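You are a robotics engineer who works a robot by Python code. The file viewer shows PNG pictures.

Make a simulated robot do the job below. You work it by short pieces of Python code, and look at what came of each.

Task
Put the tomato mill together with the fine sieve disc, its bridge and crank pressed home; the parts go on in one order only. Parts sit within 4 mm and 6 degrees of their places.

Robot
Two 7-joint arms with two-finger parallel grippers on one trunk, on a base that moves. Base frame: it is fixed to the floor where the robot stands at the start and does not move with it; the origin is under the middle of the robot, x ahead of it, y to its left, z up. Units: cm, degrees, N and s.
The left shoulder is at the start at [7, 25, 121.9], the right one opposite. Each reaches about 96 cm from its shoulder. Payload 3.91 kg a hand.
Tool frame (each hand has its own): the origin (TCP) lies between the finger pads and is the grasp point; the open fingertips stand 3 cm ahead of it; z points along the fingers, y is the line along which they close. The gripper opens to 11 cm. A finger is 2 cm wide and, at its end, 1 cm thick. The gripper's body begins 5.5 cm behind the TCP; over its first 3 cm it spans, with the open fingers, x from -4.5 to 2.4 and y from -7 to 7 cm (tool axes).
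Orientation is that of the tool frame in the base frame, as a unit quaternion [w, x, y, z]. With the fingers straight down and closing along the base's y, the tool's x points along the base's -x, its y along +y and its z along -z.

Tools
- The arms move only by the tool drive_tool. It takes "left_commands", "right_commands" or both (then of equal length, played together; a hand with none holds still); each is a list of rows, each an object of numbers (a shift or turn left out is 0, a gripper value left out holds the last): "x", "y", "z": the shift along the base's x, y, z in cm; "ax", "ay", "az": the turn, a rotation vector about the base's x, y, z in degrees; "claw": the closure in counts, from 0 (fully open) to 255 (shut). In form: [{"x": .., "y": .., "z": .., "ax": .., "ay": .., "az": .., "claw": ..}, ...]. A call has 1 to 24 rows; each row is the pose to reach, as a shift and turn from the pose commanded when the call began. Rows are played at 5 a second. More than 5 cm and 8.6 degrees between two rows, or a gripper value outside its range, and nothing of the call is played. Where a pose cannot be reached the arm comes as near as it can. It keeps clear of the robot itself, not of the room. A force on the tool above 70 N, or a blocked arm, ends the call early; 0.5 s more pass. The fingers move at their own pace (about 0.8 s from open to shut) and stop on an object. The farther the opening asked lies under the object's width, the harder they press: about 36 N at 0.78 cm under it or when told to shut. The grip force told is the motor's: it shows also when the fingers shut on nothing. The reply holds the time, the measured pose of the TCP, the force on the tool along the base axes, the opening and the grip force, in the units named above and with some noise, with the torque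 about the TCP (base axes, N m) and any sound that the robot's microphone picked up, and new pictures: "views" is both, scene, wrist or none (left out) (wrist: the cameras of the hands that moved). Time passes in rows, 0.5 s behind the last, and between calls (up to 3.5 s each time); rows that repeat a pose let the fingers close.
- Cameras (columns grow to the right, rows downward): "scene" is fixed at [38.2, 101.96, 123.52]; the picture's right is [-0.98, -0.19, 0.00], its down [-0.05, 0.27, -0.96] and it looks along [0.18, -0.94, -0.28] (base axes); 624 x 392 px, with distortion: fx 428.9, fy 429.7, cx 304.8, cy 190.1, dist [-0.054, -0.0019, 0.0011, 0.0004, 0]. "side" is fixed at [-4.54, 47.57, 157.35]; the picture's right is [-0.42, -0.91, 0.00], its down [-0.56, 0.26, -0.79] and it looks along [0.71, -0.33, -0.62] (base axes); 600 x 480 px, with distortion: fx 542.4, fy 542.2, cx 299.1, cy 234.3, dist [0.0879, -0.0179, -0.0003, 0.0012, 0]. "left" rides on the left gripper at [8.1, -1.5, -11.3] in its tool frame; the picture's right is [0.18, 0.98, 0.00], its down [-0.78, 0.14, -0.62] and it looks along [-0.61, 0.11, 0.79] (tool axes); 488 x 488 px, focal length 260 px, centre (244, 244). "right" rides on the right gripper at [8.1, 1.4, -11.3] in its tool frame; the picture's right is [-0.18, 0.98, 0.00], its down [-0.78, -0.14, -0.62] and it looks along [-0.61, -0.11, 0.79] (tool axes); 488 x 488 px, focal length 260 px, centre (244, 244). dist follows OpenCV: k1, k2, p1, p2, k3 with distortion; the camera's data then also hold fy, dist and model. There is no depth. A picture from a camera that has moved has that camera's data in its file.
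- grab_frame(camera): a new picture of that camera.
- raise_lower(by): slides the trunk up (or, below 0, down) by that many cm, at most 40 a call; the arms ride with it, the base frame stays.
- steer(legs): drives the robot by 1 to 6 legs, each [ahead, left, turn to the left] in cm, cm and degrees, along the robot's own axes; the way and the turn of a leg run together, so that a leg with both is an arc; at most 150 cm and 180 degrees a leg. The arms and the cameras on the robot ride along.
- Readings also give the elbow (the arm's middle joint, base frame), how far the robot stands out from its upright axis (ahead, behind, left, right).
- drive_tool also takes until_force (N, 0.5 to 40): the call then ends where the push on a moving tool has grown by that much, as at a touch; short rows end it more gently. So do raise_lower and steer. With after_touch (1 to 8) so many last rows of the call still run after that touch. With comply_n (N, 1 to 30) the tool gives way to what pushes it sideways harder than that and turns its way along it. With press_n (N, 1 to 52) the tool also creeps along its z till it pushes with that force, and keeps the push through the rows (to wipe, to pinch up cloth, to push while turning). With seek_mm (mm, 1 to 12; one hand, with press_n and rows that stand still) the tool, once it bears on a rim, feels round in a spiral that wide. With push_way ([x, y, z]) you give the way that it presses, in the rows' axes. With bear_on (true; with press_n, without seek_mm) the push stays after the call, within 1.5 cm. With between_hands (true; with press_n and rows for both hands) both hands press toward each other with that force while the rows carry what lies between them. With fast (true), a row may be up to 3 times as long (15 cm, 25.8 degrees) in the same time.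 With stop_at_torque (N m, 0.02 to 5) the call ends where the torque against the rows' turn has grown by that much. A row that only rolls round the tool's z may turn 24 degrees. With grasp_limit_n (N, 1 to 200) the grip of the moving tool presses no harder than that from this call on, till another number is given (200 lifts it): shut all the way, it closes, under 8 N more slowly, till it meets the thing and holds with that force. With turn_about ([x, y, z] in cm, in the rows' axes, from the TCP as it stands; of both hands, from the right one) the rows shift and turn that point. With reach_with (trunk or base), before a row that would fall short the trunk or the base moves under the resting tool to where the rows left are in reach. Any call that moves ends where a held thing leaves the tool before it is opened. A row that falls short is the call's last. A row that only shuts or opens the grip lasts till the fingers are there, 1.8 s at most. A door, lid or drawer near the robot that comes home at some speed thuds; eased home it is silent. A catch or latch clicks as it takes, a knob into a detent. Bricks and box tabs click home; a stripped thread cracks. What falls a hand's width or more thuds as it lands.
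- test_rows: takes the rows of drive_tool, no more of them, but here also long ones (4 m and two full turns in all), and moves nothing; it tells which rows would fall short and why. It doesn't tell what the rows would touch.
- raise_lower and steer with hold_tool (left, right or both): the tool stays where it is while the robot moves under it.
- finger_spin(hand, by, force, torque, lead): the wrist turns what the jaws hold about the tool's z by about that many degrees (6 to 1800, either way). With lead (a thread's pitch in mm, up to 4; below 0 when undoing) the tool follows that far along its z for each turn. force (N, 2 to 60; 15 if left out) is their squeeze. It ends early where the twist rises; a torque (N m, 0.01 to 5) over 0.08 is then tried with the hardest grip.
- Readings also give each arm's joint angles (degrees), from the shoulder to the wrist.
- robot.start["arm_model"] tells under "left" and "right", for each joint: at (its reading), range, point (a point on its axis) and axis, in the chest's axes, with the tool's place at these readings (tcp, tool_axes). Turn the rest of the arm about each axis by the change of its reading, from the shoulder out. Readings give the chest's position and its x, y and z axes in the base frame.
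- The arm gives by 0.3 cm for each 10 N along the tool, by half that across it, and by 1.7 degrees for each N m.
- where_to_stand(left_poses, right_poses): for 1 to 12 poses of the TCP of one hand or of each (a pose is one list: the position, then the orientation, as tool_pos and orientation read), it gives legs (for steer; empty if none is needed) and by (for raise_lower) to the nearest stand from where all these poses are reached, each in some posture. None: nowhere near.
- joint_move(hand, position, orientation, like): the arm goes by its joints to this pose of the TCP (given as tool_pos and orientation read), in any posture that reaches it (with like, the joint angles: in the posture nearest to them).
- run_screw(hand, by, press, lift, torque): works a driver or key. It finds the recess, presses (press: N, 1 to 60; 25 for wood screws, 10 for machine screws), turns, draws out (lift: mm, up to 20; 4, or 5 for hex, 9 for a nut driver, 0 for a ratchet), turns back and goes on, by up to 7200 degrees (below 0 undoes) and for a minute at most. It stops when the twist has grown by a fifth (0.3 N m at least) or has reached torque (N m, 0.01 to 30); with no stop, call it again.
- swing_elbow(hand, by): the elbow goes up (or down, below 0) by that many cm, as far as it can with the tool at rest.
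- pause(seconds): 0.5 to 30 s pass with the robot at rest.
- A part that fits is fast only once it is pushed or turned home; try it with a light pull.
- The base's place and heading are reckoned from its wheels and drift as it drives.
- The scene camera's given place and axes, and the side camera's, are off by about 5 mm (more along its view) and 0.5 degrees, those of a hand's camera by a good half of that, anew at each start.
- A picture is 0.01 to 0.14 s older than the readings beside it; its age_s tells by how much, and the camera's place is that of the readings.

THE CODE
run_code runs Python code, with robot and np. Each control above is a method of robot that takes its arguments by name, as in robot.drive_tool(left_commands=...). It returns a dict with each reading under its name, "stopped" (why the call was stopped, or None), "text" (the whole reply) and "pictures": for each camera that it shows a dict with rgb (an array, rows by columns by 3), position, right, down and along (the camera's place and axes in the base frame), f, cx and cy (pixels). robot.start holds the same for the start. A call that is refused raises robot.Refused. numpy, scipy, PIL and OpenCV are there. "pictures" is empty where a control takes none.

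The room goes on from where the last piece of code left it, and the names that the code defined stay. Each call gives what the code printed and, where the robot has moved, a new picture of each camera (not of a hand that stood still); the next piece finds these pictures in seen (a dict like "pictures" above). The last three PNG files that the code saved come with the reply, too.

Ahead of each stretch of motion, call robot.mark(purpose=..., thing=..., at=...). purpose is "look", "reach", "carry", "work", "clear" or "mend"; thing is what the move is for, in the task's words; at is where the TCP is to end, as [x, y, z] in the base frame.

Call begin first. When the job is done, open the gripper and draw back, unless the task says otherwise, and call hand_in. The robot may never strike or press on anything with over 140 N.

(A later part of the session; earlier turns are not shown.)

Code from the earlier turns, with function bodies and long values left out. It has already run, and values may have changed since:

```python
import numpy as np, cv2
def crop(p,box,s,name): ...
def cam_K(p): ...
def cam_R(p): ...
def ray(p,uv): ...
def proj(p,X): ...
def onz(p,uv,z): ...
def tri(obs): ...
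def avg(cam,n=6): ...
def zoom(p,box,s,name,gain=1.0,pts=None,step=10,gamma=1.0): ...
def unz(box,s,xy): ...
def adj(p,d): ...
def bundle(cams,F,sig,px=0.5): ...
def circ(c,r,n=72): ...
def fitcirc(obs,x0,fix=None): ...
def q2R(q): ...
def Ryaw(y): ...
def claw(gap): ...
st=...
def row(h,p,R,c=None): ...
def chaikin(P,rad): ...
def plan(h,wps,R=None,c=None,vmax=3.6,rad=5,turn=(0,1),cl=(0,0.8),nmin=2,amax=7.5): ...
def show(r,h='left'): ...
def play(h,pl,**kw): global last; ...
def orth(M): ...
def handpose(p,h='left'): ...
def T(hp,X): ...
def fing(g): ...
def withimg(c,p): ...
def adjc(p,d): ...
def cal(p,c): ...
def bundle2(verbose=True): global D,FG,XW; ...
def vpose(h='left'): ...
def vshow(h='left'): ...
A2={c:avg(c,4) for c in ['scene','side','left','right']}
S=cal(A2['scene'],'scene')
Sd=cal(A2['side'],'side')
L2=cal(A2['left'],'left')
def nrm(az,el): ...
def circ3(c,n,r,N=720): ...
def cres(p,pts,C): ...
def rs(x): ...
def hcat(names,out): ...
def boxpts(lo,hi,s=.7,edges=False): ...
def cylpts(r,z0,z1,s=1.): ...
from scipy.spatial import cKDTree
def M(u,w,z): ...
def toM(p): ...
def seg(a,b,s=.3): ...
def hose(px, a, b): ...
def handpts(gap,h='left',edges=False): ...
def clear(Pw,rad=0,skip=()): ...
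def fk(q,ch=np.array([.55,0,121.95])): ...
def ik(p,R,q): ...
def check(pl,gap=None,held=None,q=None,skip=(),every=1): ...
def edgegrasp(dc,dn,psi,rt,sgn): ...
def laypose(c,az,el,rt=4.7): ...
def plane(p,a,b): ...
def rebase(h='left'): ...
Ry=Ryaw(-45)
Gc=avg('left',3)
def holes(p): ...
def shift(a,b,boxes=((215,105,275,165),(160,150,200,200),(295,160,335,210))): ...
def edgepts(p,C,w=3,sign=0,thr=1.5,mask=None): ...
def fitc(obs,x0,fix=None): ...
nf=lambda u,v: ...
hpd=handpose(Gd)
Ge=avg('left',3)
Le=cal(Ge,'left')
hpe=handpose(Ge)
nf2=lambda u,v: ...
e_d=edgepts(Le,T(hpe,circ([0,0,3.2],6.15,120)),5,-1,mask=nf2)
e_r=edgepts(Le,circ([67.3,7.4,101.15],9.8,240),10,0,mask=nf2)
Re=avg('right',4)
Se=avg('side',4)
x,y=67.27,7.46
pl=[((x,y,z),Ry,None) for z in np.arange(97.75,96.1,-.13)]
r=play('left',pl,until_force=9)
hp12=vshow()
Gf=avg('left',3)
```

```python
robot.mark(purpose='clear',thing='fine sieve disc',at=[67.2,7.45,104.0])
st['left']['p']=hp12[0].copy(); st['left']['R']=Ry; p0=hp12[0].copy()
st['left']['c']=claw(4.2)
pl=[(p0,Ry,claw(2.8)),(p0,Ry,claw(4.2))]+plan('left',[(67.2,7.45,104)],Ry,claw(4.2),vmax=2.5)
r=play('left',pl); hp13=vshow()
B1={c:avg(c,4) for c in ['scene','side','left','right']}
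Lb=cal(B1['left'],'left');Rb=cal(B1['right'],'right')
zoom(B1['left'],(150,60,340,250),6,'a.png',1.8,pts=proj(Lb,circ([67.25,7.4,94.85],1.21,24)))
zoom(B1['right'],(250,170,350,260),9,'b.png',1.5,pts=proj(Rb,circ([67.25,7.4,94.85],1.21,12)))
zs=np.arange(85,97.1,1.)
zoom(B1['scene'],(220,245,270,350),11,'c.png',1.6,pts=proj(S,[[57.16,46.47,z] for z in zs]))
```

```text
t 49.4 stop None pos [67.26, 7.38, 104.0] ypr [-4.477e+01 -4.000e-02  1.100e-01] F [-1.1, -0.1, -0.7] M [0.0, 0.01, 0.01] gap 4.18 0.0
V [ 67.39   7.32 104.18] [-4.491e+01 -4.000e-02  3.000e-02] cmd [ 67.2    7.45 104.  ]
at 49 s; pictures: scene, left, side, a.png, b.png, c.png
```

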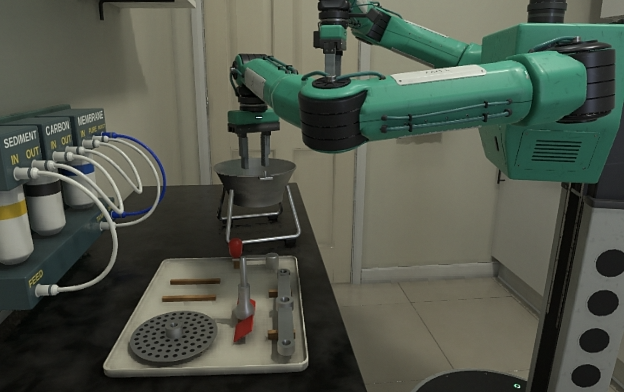

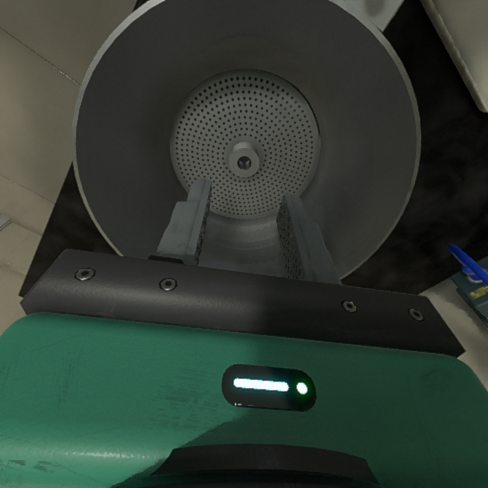

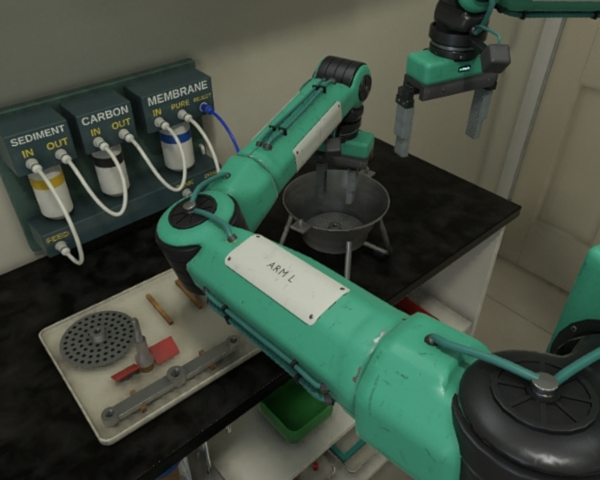

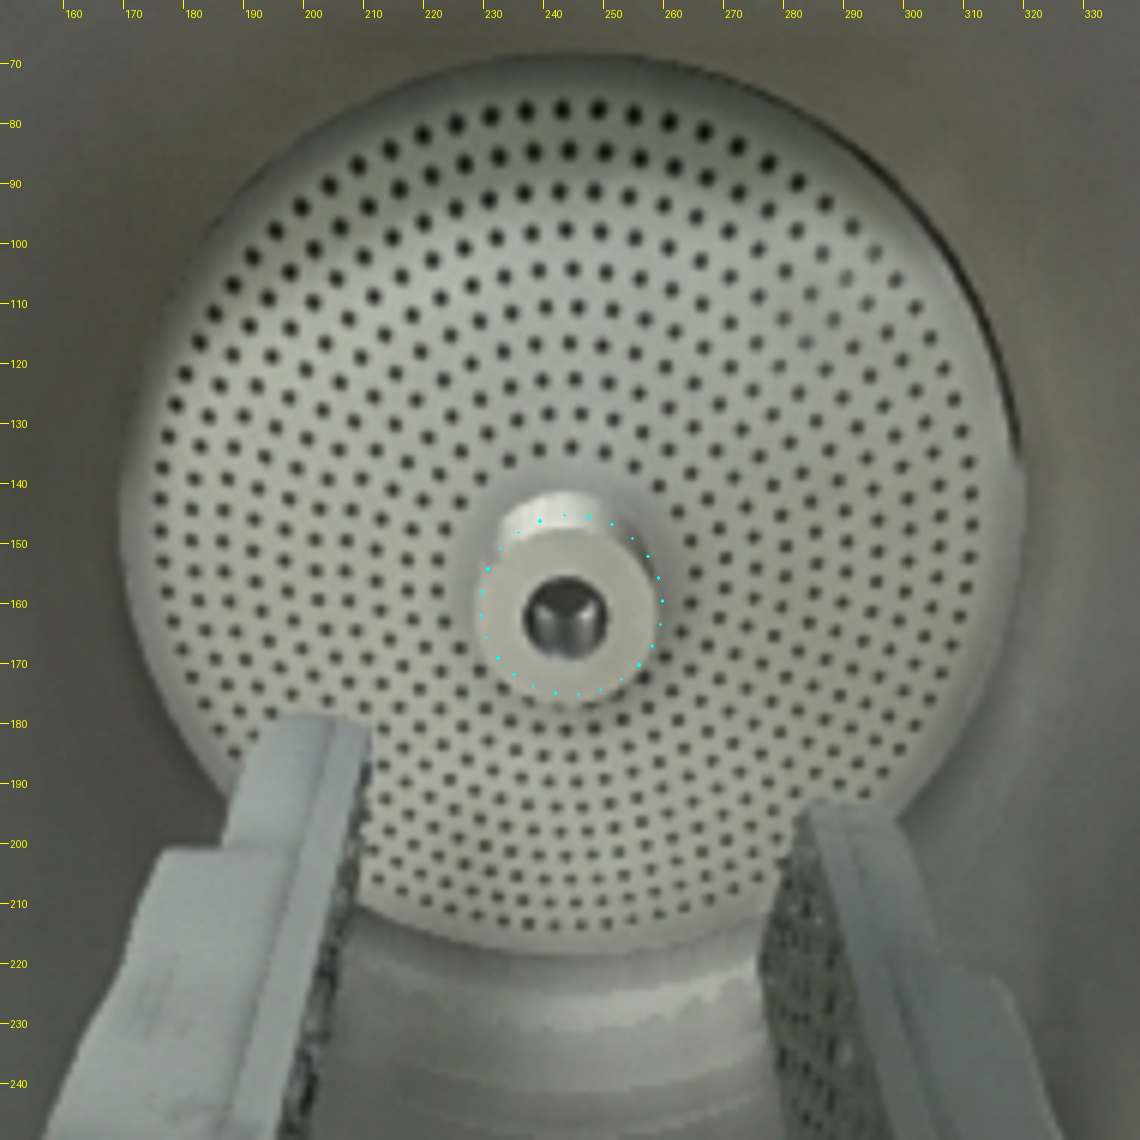

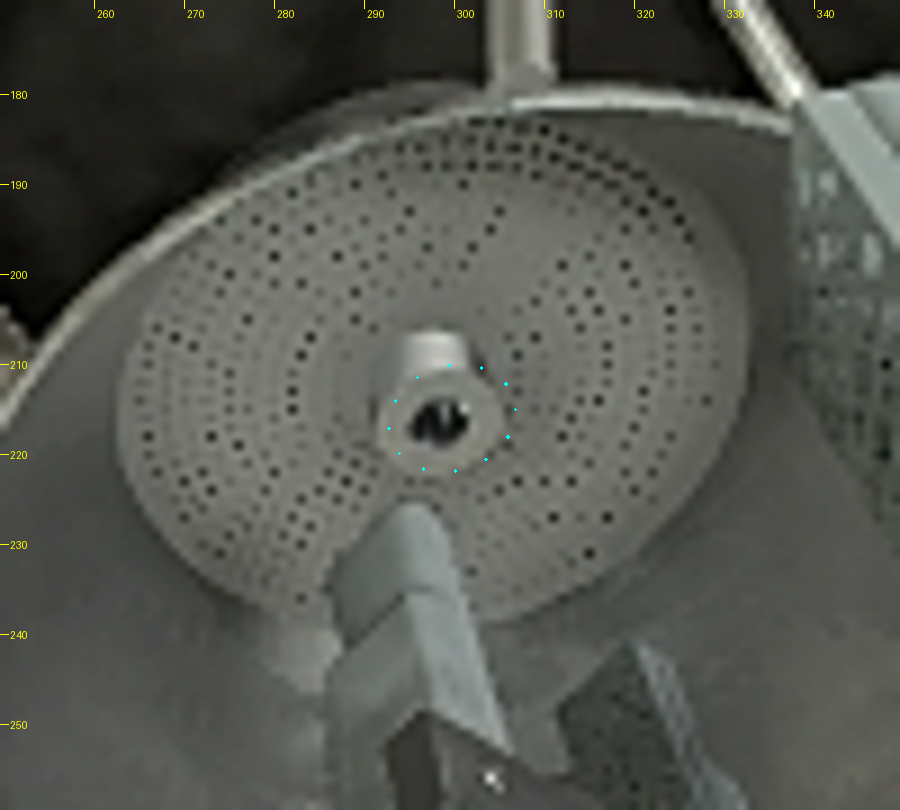

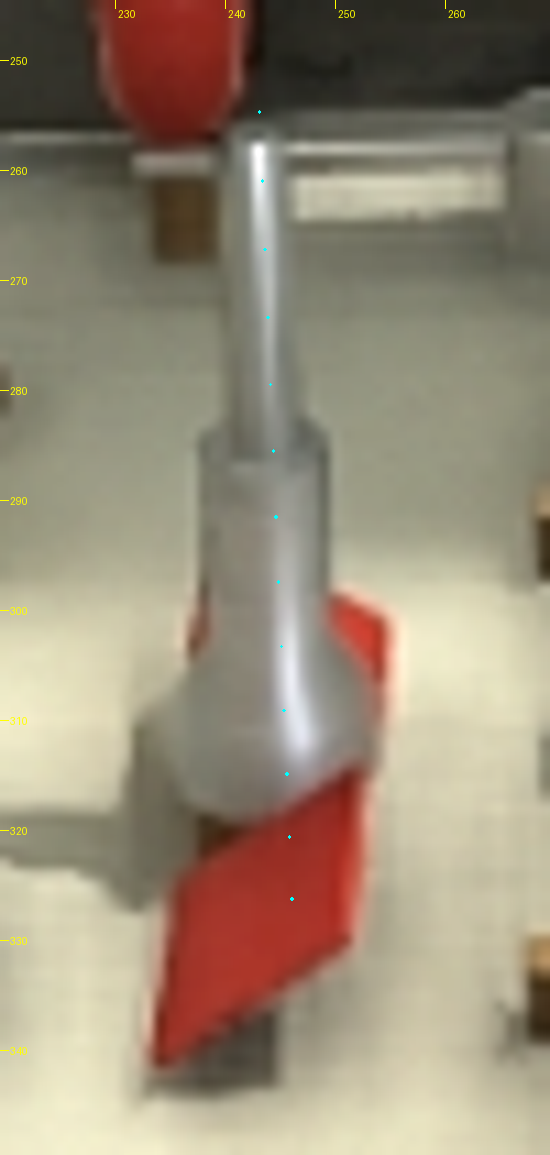

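```python
print(tri([(Lb,unz((150,60),6,(565,618))),(Rb,unz((250,170),9,(439,423))),(Sd,(334.3,223.6))]), onz(Lb,unz((150,60),6,(565,618)),94.85))
st['left']['p']=hp13[0].copy()
robot.mark(purpose='reach',thing='paddle with spindle',at=[57.25,46.5,92.7])
pl=plan('left',[(67.3,7.4,108),(57.25,46.5,107),(57.25,46.5,101.3)],Ry,claw(4.0),vmax=3.8,rad=5)
check(pl,every=2)
r=play('left',pl); hp14=vshow()
B2={c:avg(c,4) for c in ['scene','side','left']}
Lp=cal(B2['left'],'left')
zoom(B2['left'],(160,60,330,260),6,'a.png',1.6,pts=np.r_[proj(Lp,circ([57.25,46.5,96.55],.5,12)),proj(Lp,circ([57.25,46.5,92.1],.9,16)),proj(Lp,circ([57.25,46.5,87],1.4,20))])
```

```text
(array([67.25049054,  7.22303128, 95.08279493]), [array([-0.7,  0.7]), array([0.6, 0.5]), array([0.3, 0.5])]) [67.31032508  7.25328677 94.85      ]
0 [ 67.4   7.4 104.8] [  82.   19.  -74.   77.   80. -101.   11.] fing:bowl 5.93 body:lug 9.45 cam:lug 12.94 arm:lug 13.54
2 [ 66.5  10.5 107.8] [  83.   24.  -73.   81.   82. -103.   10.] fing:bowl 5.12 body:lug 11.77 cam:lug 15.75 arm:lug 16.36
4 [ 64.7  17.4 107.7] [  82.   33.  -71.   88.   83. -104.    8.] fing:lug 2.14 body:lug 10.65 cam:lug 17.33 arm:lug 17.84
6 [ 63.   24.3 107.6] [  81.   42.  -70.   93.   84. -104.    4.] fing:lug 4.4 body:lug 10.75 cam:lug 20.8 arm:lug 19.65
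8 [ 61.2  31.2 107.4] [  80.   51.  -69.   96.   85. -103.   -2.] fing:lug 10.56 body:lug 13.6 cam:paddle 22.52 arm:paddle 21.62
10 [ 59.4  38.1 107.2] [  78.   59.  -68.   97.   86. -102.   -8.] fing:paddle 9.46 body:hoses 15.35 cam:paddle 21.07 arm:paddle 22.17
12 [ 57.7  44.9 106.2] [  76.   66.  -68.   96.   86. -100.  -16.] fing:paddle 6.14 body:hoses 14.37 cam:paddle 20.99 arm:paddle 21.95
14 [ 57.2  46.5 101.9] [ 73.  68. -69.  96.  84. -95. -18.] fing:paddle 2.41 body:paddle 10.3 cam:paddle 17.71 arm:paddle 18.21
15 [ 57.2  46.5 101.3] [ 72.  68. -70.  96.  84. -94. -19.] fing:paddle 1.95 body:paddle 9.7 cam:paddle 17.19 arm:paddle 17.64
t 53.7 stop None pos [57.08, 46.49, 101.27] ypr [-4.477e+01 -1.100e-01 -4.000e-02] F [-0.3, 0.1, 0.6] M [-0.01, 0.02, -0.01] gap 4.18 0.1
V [ 57.09  46.41 101.3 ] [-44.78  -0.    -0.09] cmd [ 57.25  46.5  101.3 ]
at 54 s; pictures: scene, left, side, a.png
```

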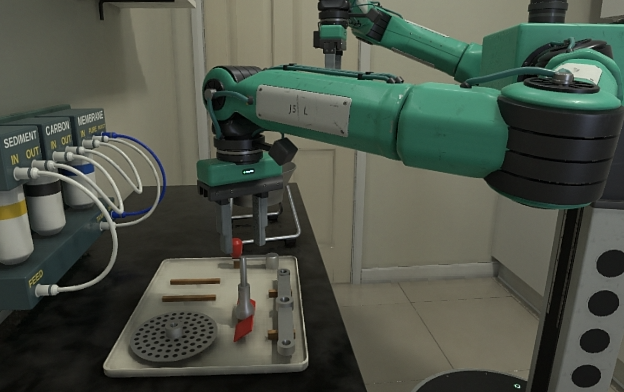

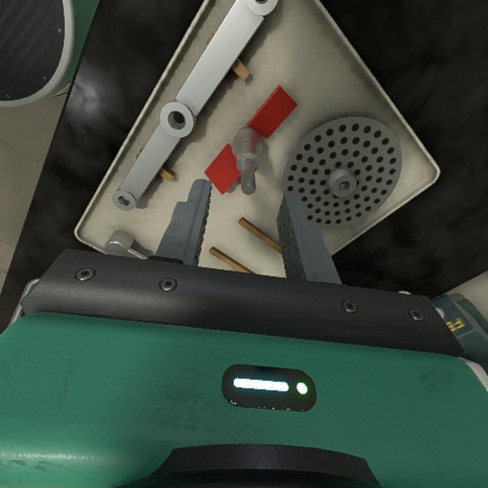

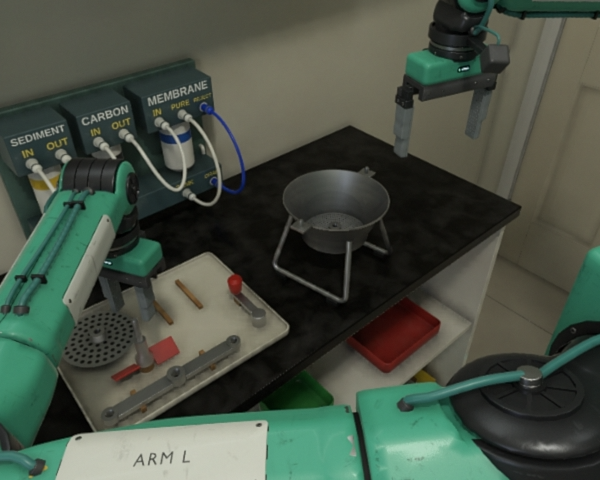

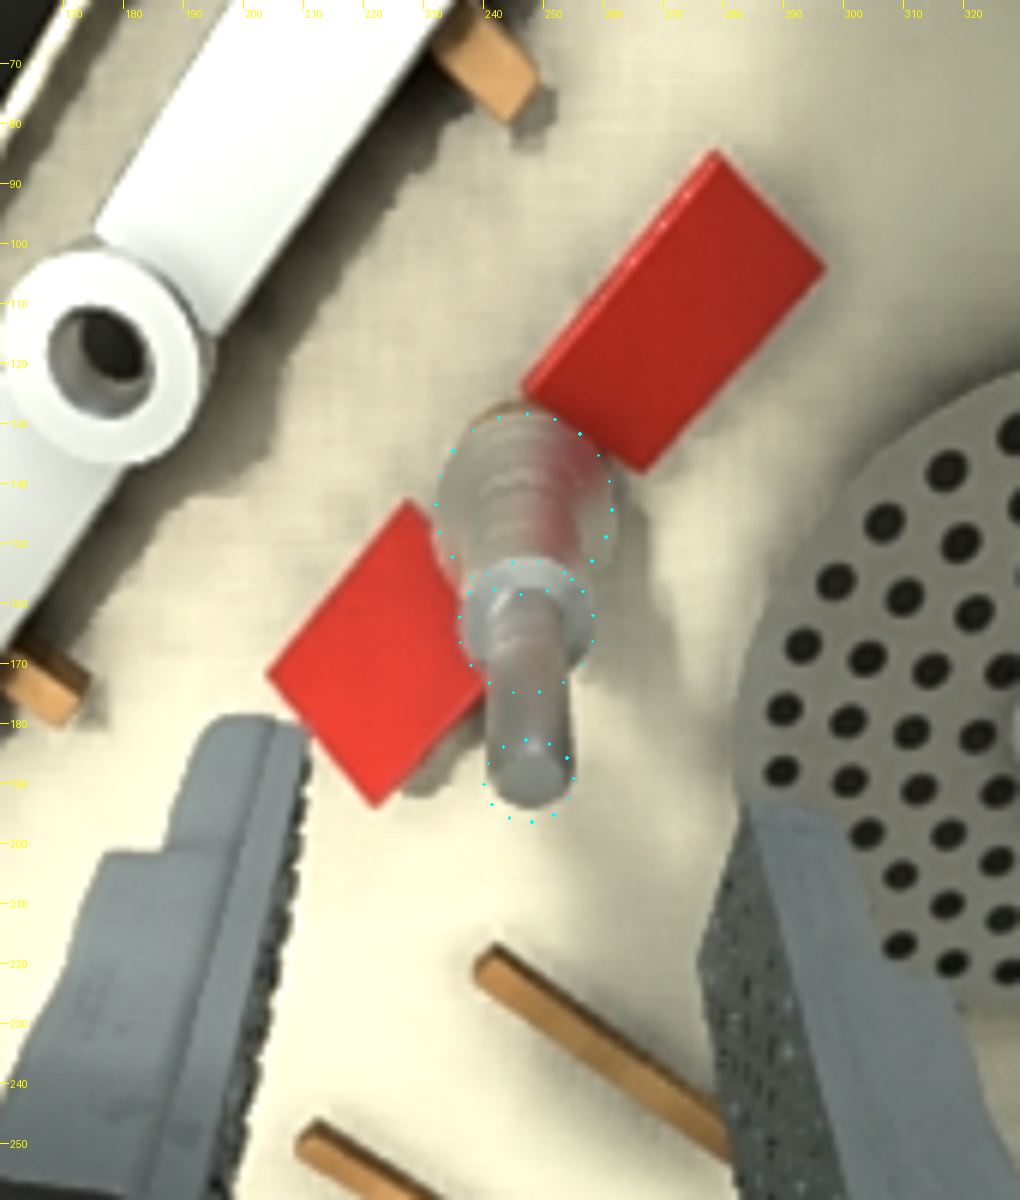

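```python
st['left']['p']=hp14[0].copy()
pl=plan('left',[(57.24,46.54,92.65)],Ry,claw(3.4),vmax=2.2)
p0=pl[-1][0]
pl+=[(p0,Ry,claw(3.0)),(p0,Ry,255),(p0,Ry,255)]
r=play('left',pl); hp15=vshow()
Pa=avg('left',3); Sa=avg('scene',3)
Lp=cal(Pa,'left')
zoom(Pa,(160,80,330,280),5,'a.png',1.6,pts=np.r_[proj(Lp,T(hp15,circ([0,0,.55],.9,16))),proj(Lp,T(hp15,circ([0,0,5.65],1.4,20)))])
zoom(Sa,(200,220,290,350),8,'b.png',1.6)
```

```text
t 56.5 stop None pos [57.11, 46.72, 92.8] ypr [-4.492e+01 -1.100e-01 -4.000e-02] F [-0.7, 0.7, 1.7] M [0.01, -0.03, 0.0] gap 1.74 36.2
V [57.28 46.77 92.77] [-4.486e+01 -1.800e-01 -4.000e-02] cmd [57.24 46.54 92.65]
at 57 s; pictures: scene, left, side, a.png, b.png
```

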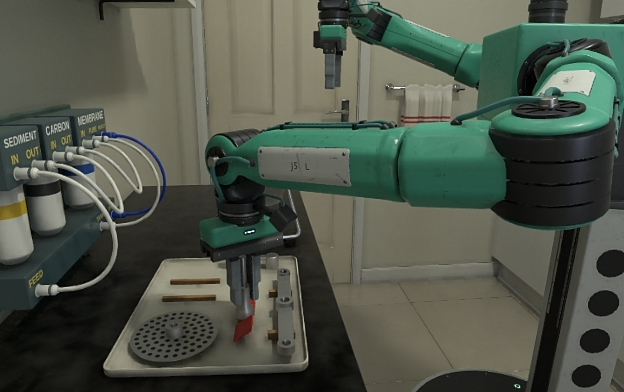

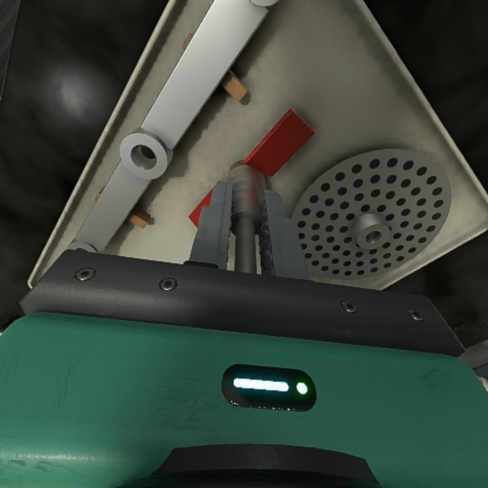

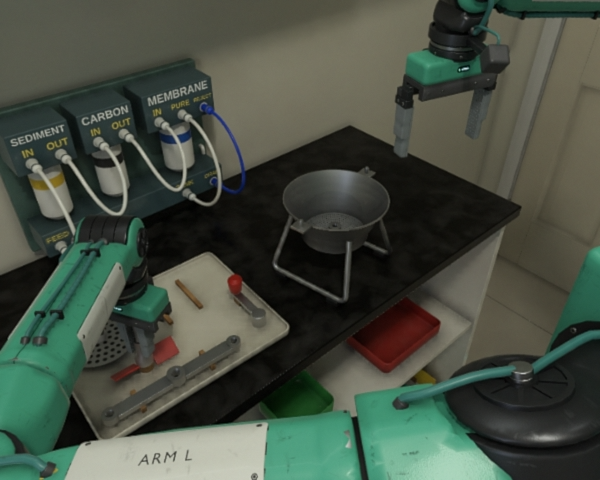

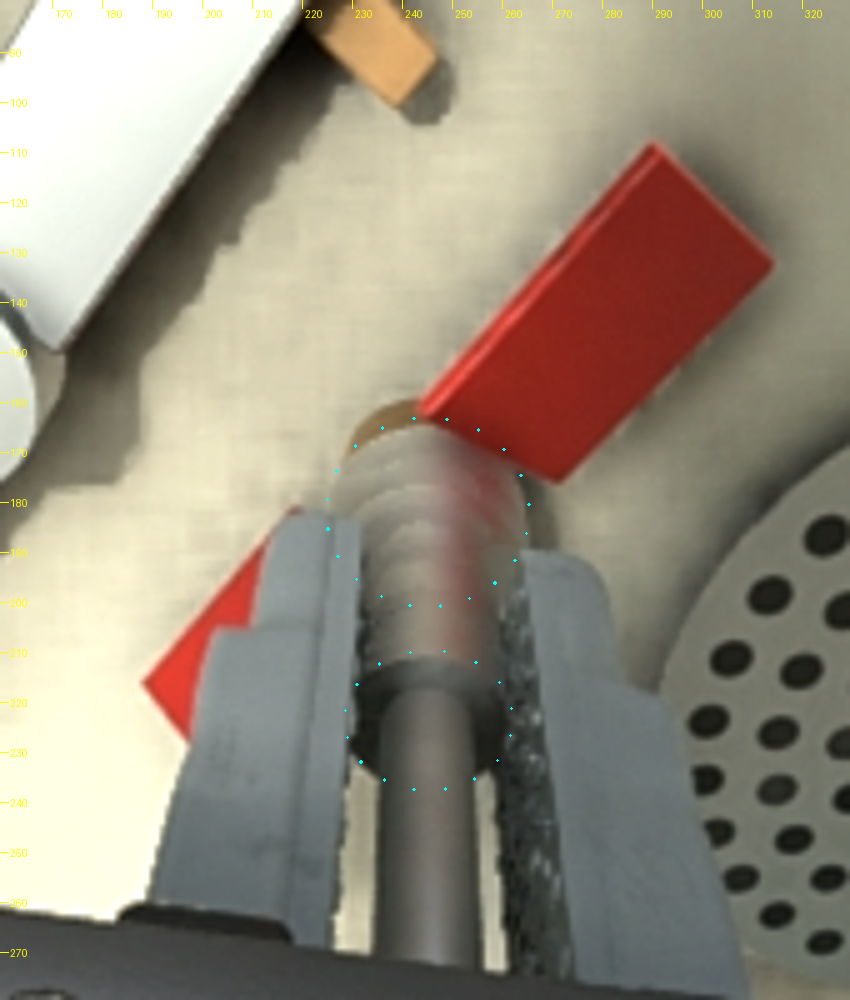

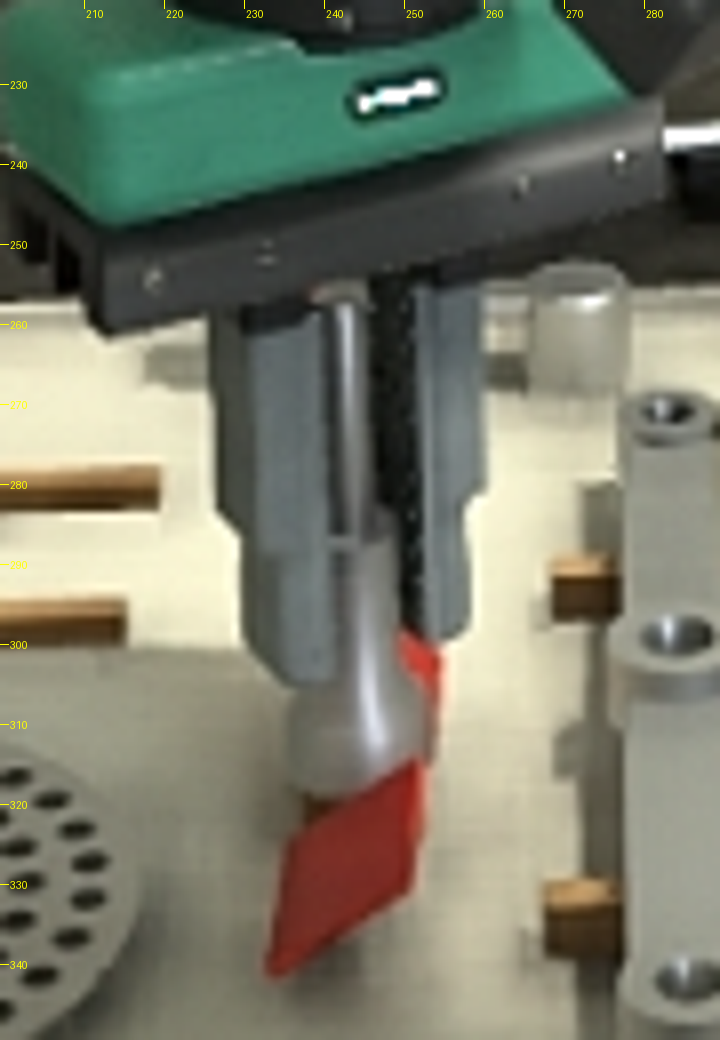

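```python
robot.mark(purpose='carry',thing='paddle with spindle',at=[67.29,7.32,100.6])
p0=st['left']['p'].copy()
pl=plan('left',[p0+[0,0,10],(57.8,44.3,108)],Ry,vmax=2.6,rad=5)
r=play('left',pl); hp16=vshow()
B3={c:avg(c,4) for c in ['scene','side','left']}
zs=np.arange(-4,8.1,1.)
uv=proj(S,T(hp16,[[0,0,z] for z in zs])); c0=uv.mean(0).astype(int)
bx=(c0[0]-35,c0[1]-55,c0[0]+35,c0[1]+65); print(bx)
zoom(B3['scene'],bx,10,'a.png',1.6,pts=uv)
zoom(B3['left'],(160,80,330,280),5,'b.png',1.6)
```

```text
t 58.8 stop None pos [57.86, 44.52, 107.96] ypr [-4.492e+01 -1.100e-01 -4.000e-02] F [0.5, -0.5, -1.9] M [0.01, -0.05, -0.02] gap 1.74 36.5
V [ 57.89  44.52 107.92] [-44.86  -0.07  -0.1 ] cmd [ 57.8  44.3 108. ]
(np.int64(205), np.int64(136), np.int64(275), np.int64(256))
at 59 s; pictures: scene, left, side, a.png, b.png
```

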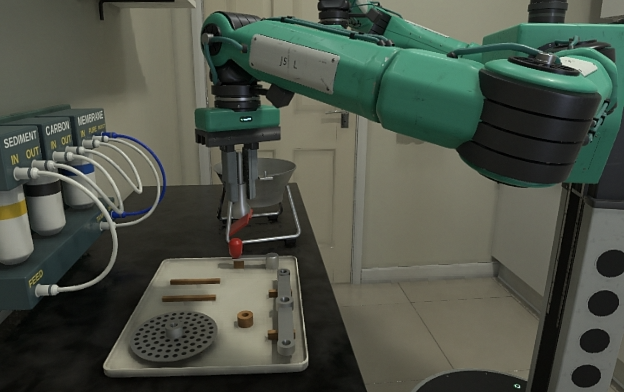

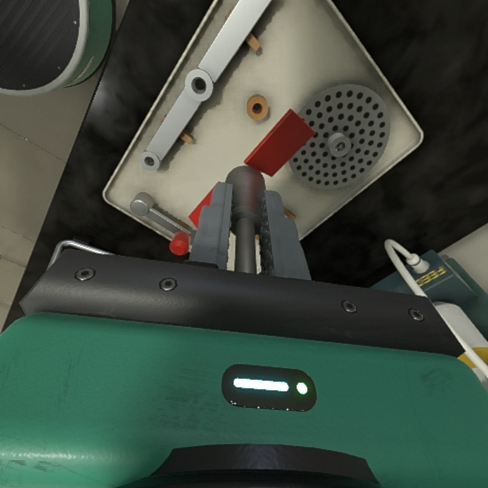

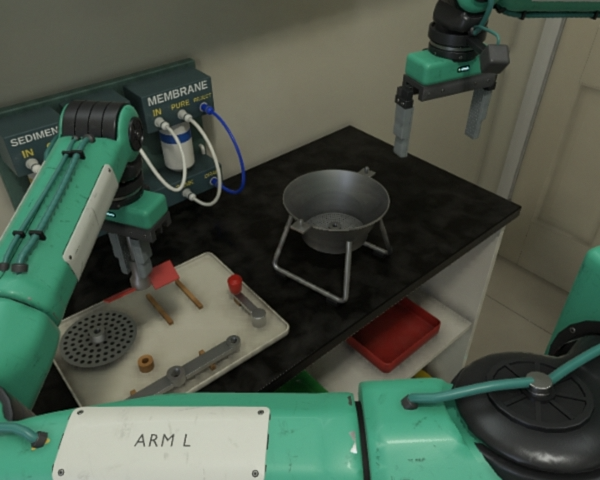

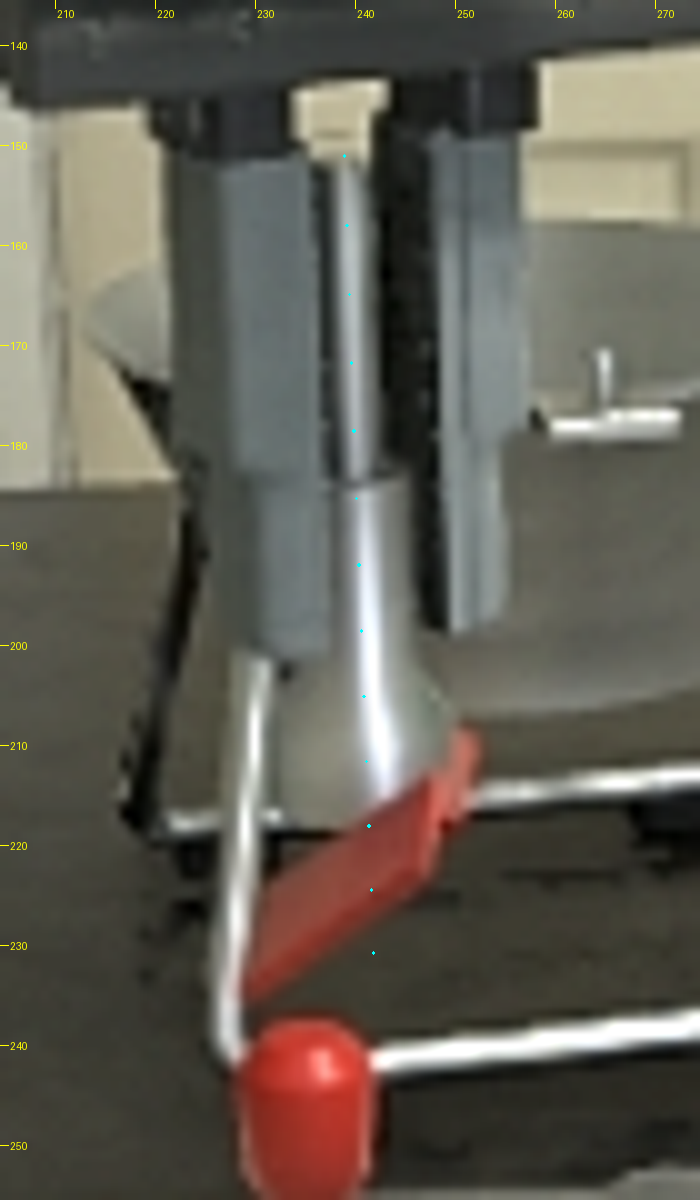

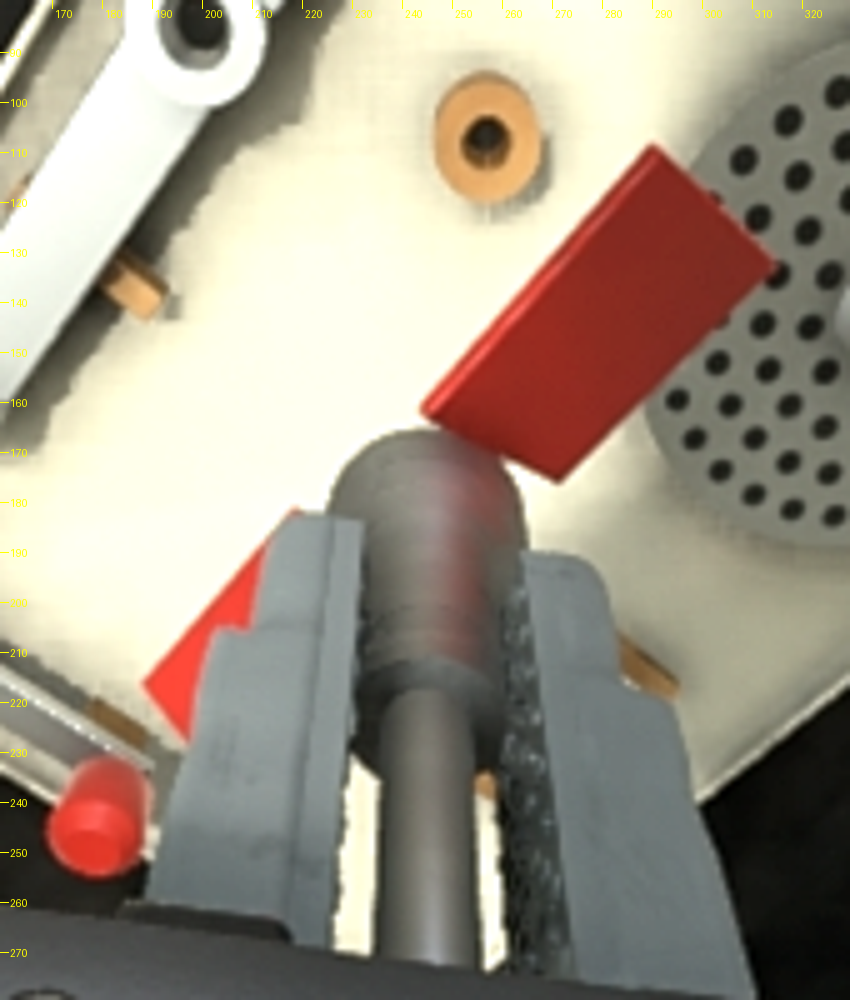

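```python
st['left']['p']=hp16[0].copy()
hd=np.vstack([circ([0,0,7.0],r_,80) for r_ in (5.7,4,2,.3)])
pl=plan('left',[(59.5,37.5,112),(67.18,7.41,112),(67.18,7.41,103.0)],Ry,vmax=2.8,rad=6)
check(pl,gap=1.8,held=hd,every=2)
t=robot.test_rows(left_commands=[row('left',x[0],x[1]) for x in pl]);print(t['text'])
r=play('left',pl); hp17=vshow()
B4={c:avg(c,4) for c in ['scene','side','left','right']}
Lq=cal(B4['left'],'left');Rq=cal(B4['right'],'right')
zoom(B4['left'],(150,60,340,250),6,'a.png',1.8,pts=proj(Lq,circ([67.3,7.28,94.85],1.21,24)))
zoom(B4['right'],(250,170,350,260),9,'b.png',1.5,pts=proj(Rq,circ([67.3,7.28,94.85],1.21,12)))
zoom(B4['side'],(295,165,375,240),12,'c.png',1.8,pts=proj(Sd,circ([67.3,7.28,94.85],1.21,12)))
```

```text
0 [ 58.   44.1 108.1] [  79.   65.  -68.   96.   87. -102.  -15.] fing:paddle 8.09 body:hoses 15.24 cam:paddle 22.62 arm:hoses 23.45 held:paddle 4.06
2 [ 58.7  41.1 109.9] [  81.   62.  -67.   96.   87. -105.  -12.] fing:paddle 10.44 body:hoses 16.81 cam:paddle 23.75 arm:paddle 24.46 held:paddle 5.75
4 [ 59.9  36.1 111.5] [  83.   56.  -67.   96.   88. -107.   -6.] fing:paddle 14.33 body:hoses 17.53 cam:paddle 25.44 arm:paddle 24.89 held:paddle 8.85
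6 [ 61.2  30.9 112. ] [  84.   50.  -68.   95.   87. -108.   -1.] fing:lug 12.9 body:lug 17.31 cam:paddle 26.93 arm:paddle 24.29 held:lug 7.59
8 [ 62.5  25.7 112. ] [  84.   43.  -69.   93.   87. -108.    3.] fing:lug 9.13 body:lug 15.36 cam:lug 25.11 arm:paddle 23.39 held:lug 3.88
10 [ 63.8  20.5 112. ] [  85.   36.  -70.   89.   86. -107.    7.] fing:lug 6.66 body:lug 14.9 cam:lug 22.38 arm:lug 22.41 held:lug 2.41
12 [ 65.2  15.2 112. ] [  86.   30.  -71.   85.   85. -107.    9.] fing:lug 6.71 body:lug 14.92 cam:lug 20.7 arm:lug 20.9 held:lug 2.49
14 [ 66.5  10.1 111.4] [  86.   23.  -72.   80.   84. -106.   11.] fing:lug 8.71 body:lug 15.21 cam:lug 19.33 arm:lug 19.19 held:lug 2.73
16 [ 67.2   7.5 107. ] [  84.   20.  -74.   77.   81. -102.   11.] fing:bowl 7.95 body:lug 11.47 cam:lug 15.16 arm:lug 15.41 held:bowl 2.97
18 [ 67.2   7.4 103.4] [ 81.  20. -75.  78.  79. -99.  11.] fing:bowl 6.35 body:bowl 8.38 cam:lug 11.68 arm:lug 12.58 held:bowl 1.39
19 [ 67.2   7.4 103. ] [ 81.  20. -75.  78.  79. -99.  11.] fing:bowl 6.15 body:bowl 7.97 cam:lug 11.25 arm:lug 12.22 held:bowl 1.18
every row is in reach
t 63.9 stop None pos [67.01, 7.69, 102.9] ypr [-4.492e+01 -1.100e-01 -4.000e-02] F [0.2, 0.0, -2.0] M [0.0, 0.03, -0.02] gap 1.74 36.1
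V [ 67.09   7.63 102.93] [-44.85  -0.05  -0.09] cmd [ 67.18   7.41 103.  ]
at 64 s; pictures: scene, left, side, a.png, b.png, c.png
```

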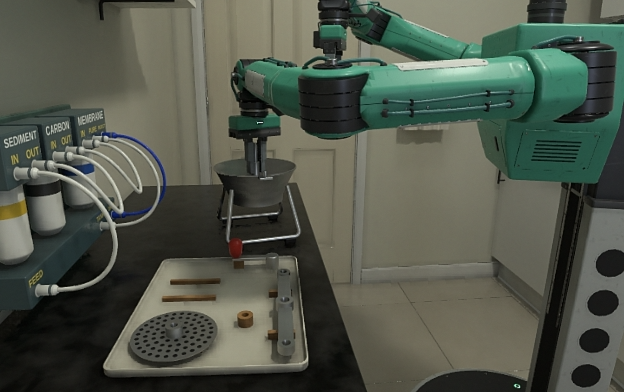

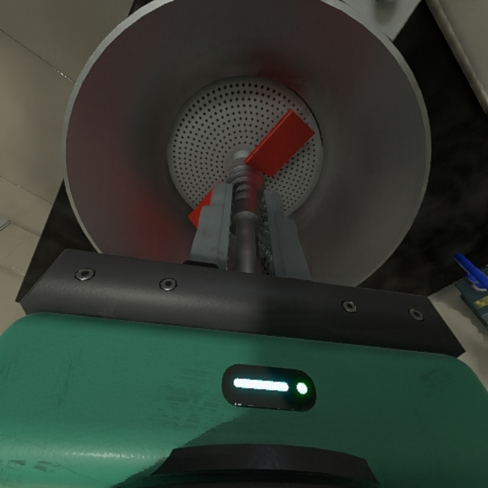

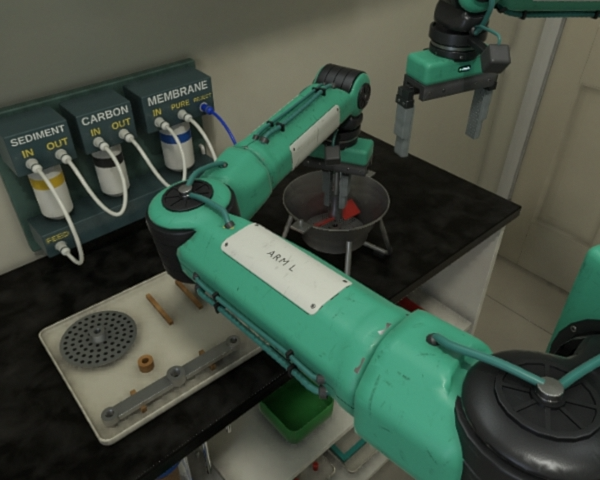

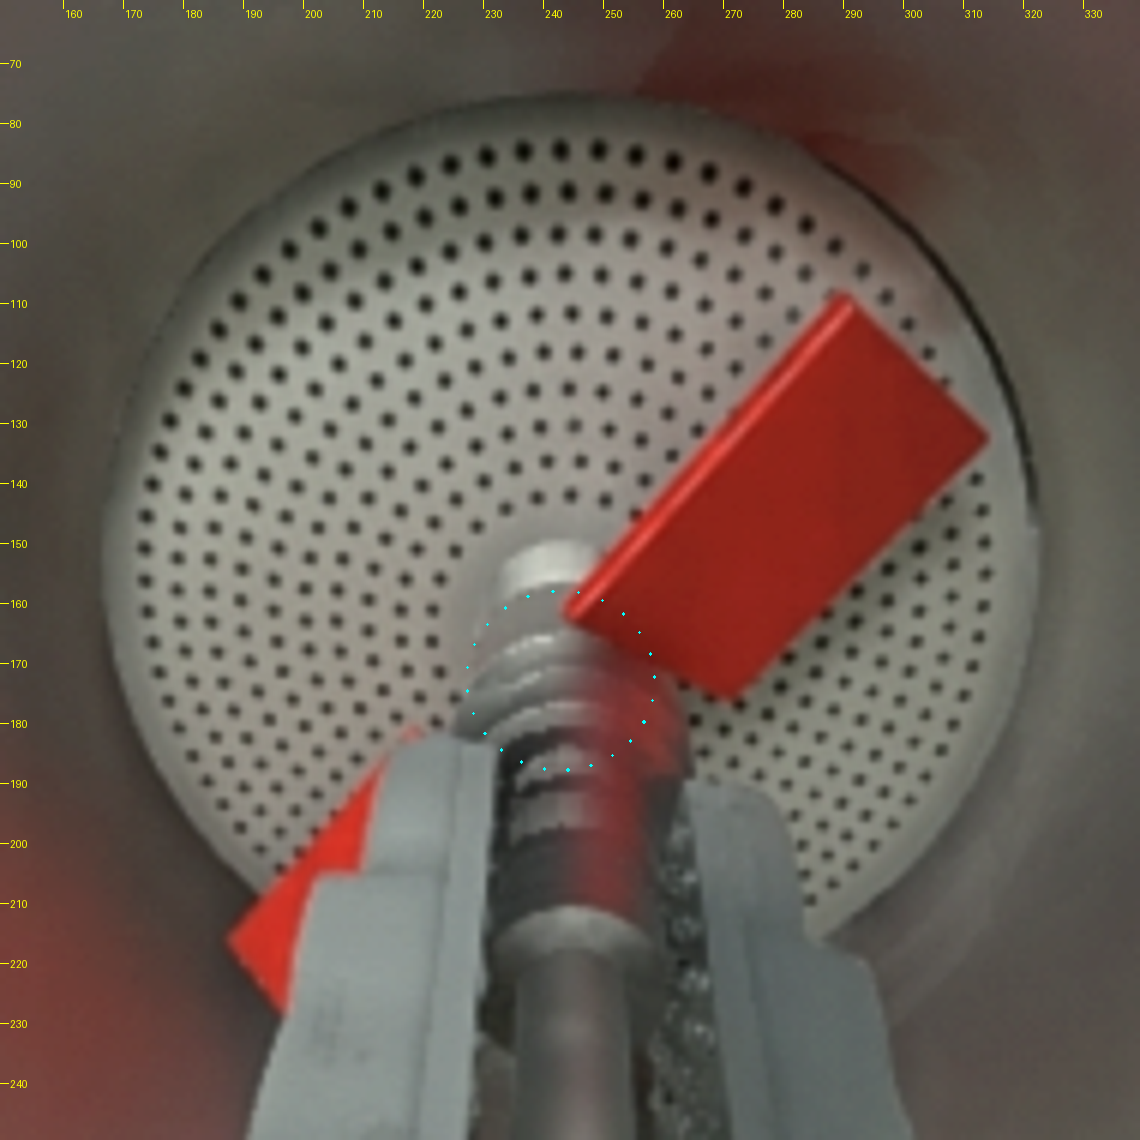

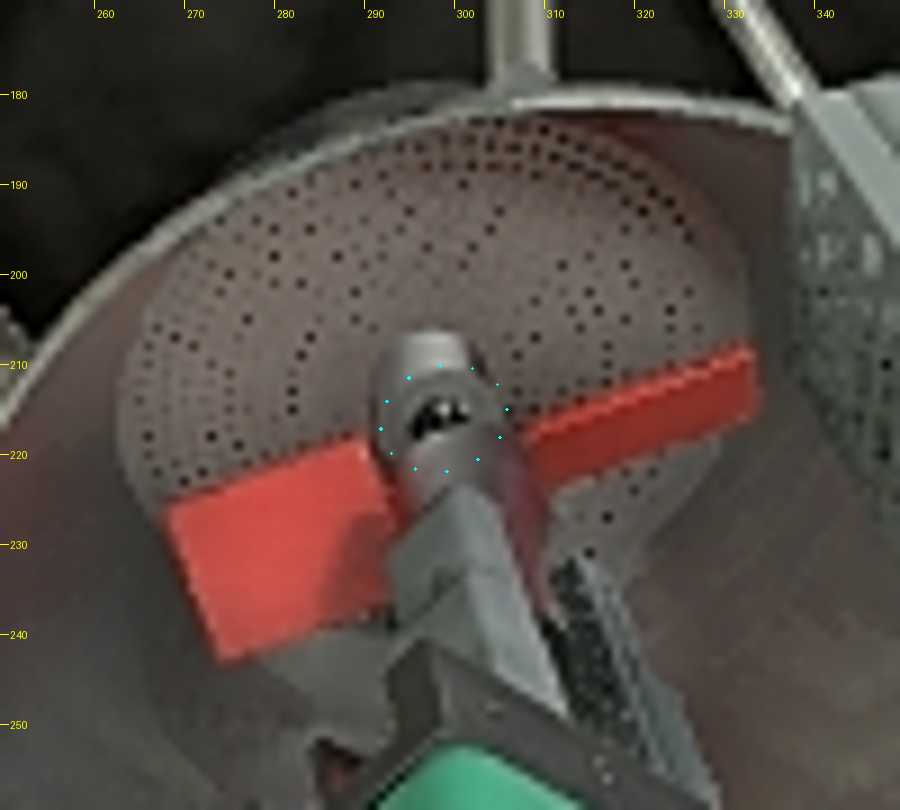

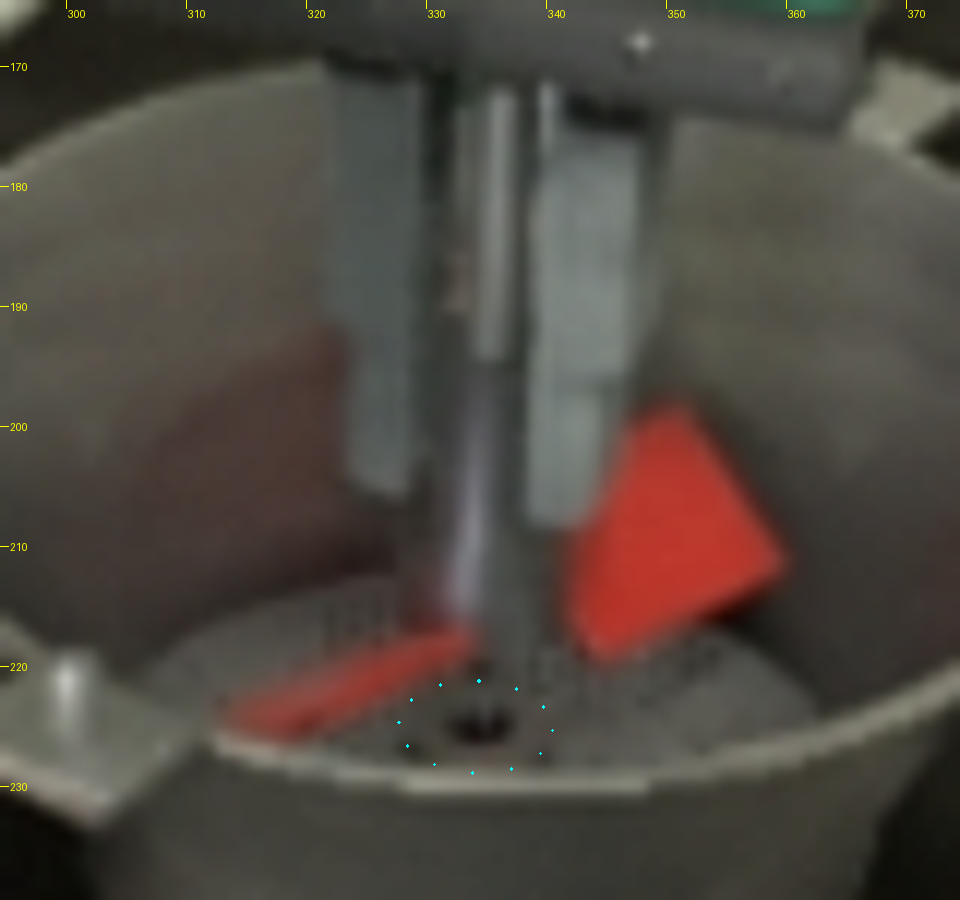

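```python
def rect(p,c,z,half=6.,res=.03):
    g=np.arange(-half,half,res); X,Y=np.meshgrid(c[0]+g,c[1]+g)
    uv=proj(p,np.c_[X.ravel(),Y.ravel(),np.full(X.size,z)]).reshape(*X.shape,2).astype(np.float32)
    return cv2.remap(p['rgb'],uv[...,0],uv[...,1],cv2.INTER_CUBIC)
from scipy import ndimage as ndi
def dots(p,c,z):
    im=rect(p,c,z); g=im[...,1].astype(np.float32); k=cv2.GaussianBlur(g,(0,0),2)/cv2.GaussianBlur(g,(0,0),9)
    lb,n=ndi.label(k<.85); out=[]
    for i in range(1,n+1):
        m=lb==i
        if 15<m.sum()<130:
            yy,xx=ndi.center_of_mass((.9-k)*m); out.append([c[0]-6+xx*.03,c[1]-6+yy*.03])
    return np.array(out)
c=(67.3,7.3); d1=dots(Lb,c,93.43); d4=dots(Lq,c,93.43)
sh=np.array([-.09,.09]); Mx=np.eye(2)
for it in range(5):
    dist,ix=cKDTree(d4).query((d1-c)@Mx.T+c+sh); ok=dist<.15
    Aff,_=cv2.estimateAffinePartial2D((d1[ok]-c).astype(np.float32),(d4[ix[ok]]-c).astype(np.float32),ransacReprojThreshold=.04); Mx=Aff[:,:2];sh=Aff[:,2]
print(len(d1),len(d4),ok.sum(),Aff)
hubq=np.array([67.31,7.253])+sh; print('hub now',hubq)
hpq=handpose(B4['left'])
# paddle axis in the tool frame from its hub outline (picture over the tray)
L3p=cal(B3['left'],'left');h3p=handpose(B3['left'])
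c0=T(h3p,[-.15,0,5.7])[0]
e=edgepts(L3p,circ(c0,1.4,90),3,1,mask=lambda u,v:(v<180 and u<243) or (u>260 and 173<v<188))
f=fitc([(L3p,e)],list(c0)+[1.4],{2:c0[2]}); print(f,(f[0][:3]-h3p[0])@h3p[1])
f=fitc([(L3p,e)],list(c0)+[1.4],{2:c0[2],3:1.4}); pt=(f[0][:3]-h3p[0])@h3p[1]; print(f,pt)
tip=T(hpq,[pt[0],pt[1],6.9])[0]; print('tip',tip,'corr',hubq-tip[:2])
```

```text
512 316 297 [[ 0.99550893 -0.00197847 -0.11494216]
 [ 0.00197847  0.99550893  0.14920185]]
hub now [67.19505784  7.40220185]
(array([ 57.993,  44.409, 102.217,   1.384]), 0.09, 31) [-0.1433296  -0.00674081  5.7001335 ]
(array([ 58.01 ,  44.391, 102.217,   1.4  ]), 0.13, 32) [-0.16807654 -0.00750628  5.70018624]
tip [67.20526549  7.49217235 96.03394448] corr [-0.01020765 -0.0899705 ]
at 64 s; pictures: none, as the robot has not moved
```

```python
st['left']['p']=hpq[0].copy()
x,y=hpq[0][:2]+[0.01,-.11]
pl=[((x,y,z),Ry,None) for z in [102.6,102.2,101.9]+list(np.arange(101.7,100.05,-.16))]
r=play('left',pl,until_force=7); hp18=vshow()
B5={c:avg(c,3) for c in ['side','left','right']}
zoom(B5['left'],(150,60,340,250),6,'a.png',1.8)
zoom(B5['side'],(295,165,375,240),12,'c.png',1.8)
```

```text
t 67.5 stop stopped in row 14 (left hand): the force on the tool changed by as much as was asked; the commanded pose now lies on the row's line, as far along as the tool got pos [67.14, 7.39, 100.8] ypr [-4.477e+01  1.100e-01  4.000e-02] F [0.0, -0.5, 1.0] M [0.02, 0.0, -0.02] gap 1.74 36.0
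V [ 67.19   7.41 100.6 ] [-4.479e+01  3.000e-02  1.800e-01] cmd [ 67.14   7.39 100.8 ]
at 67 s; pictures: scene, left, side, a.png, c.png
```

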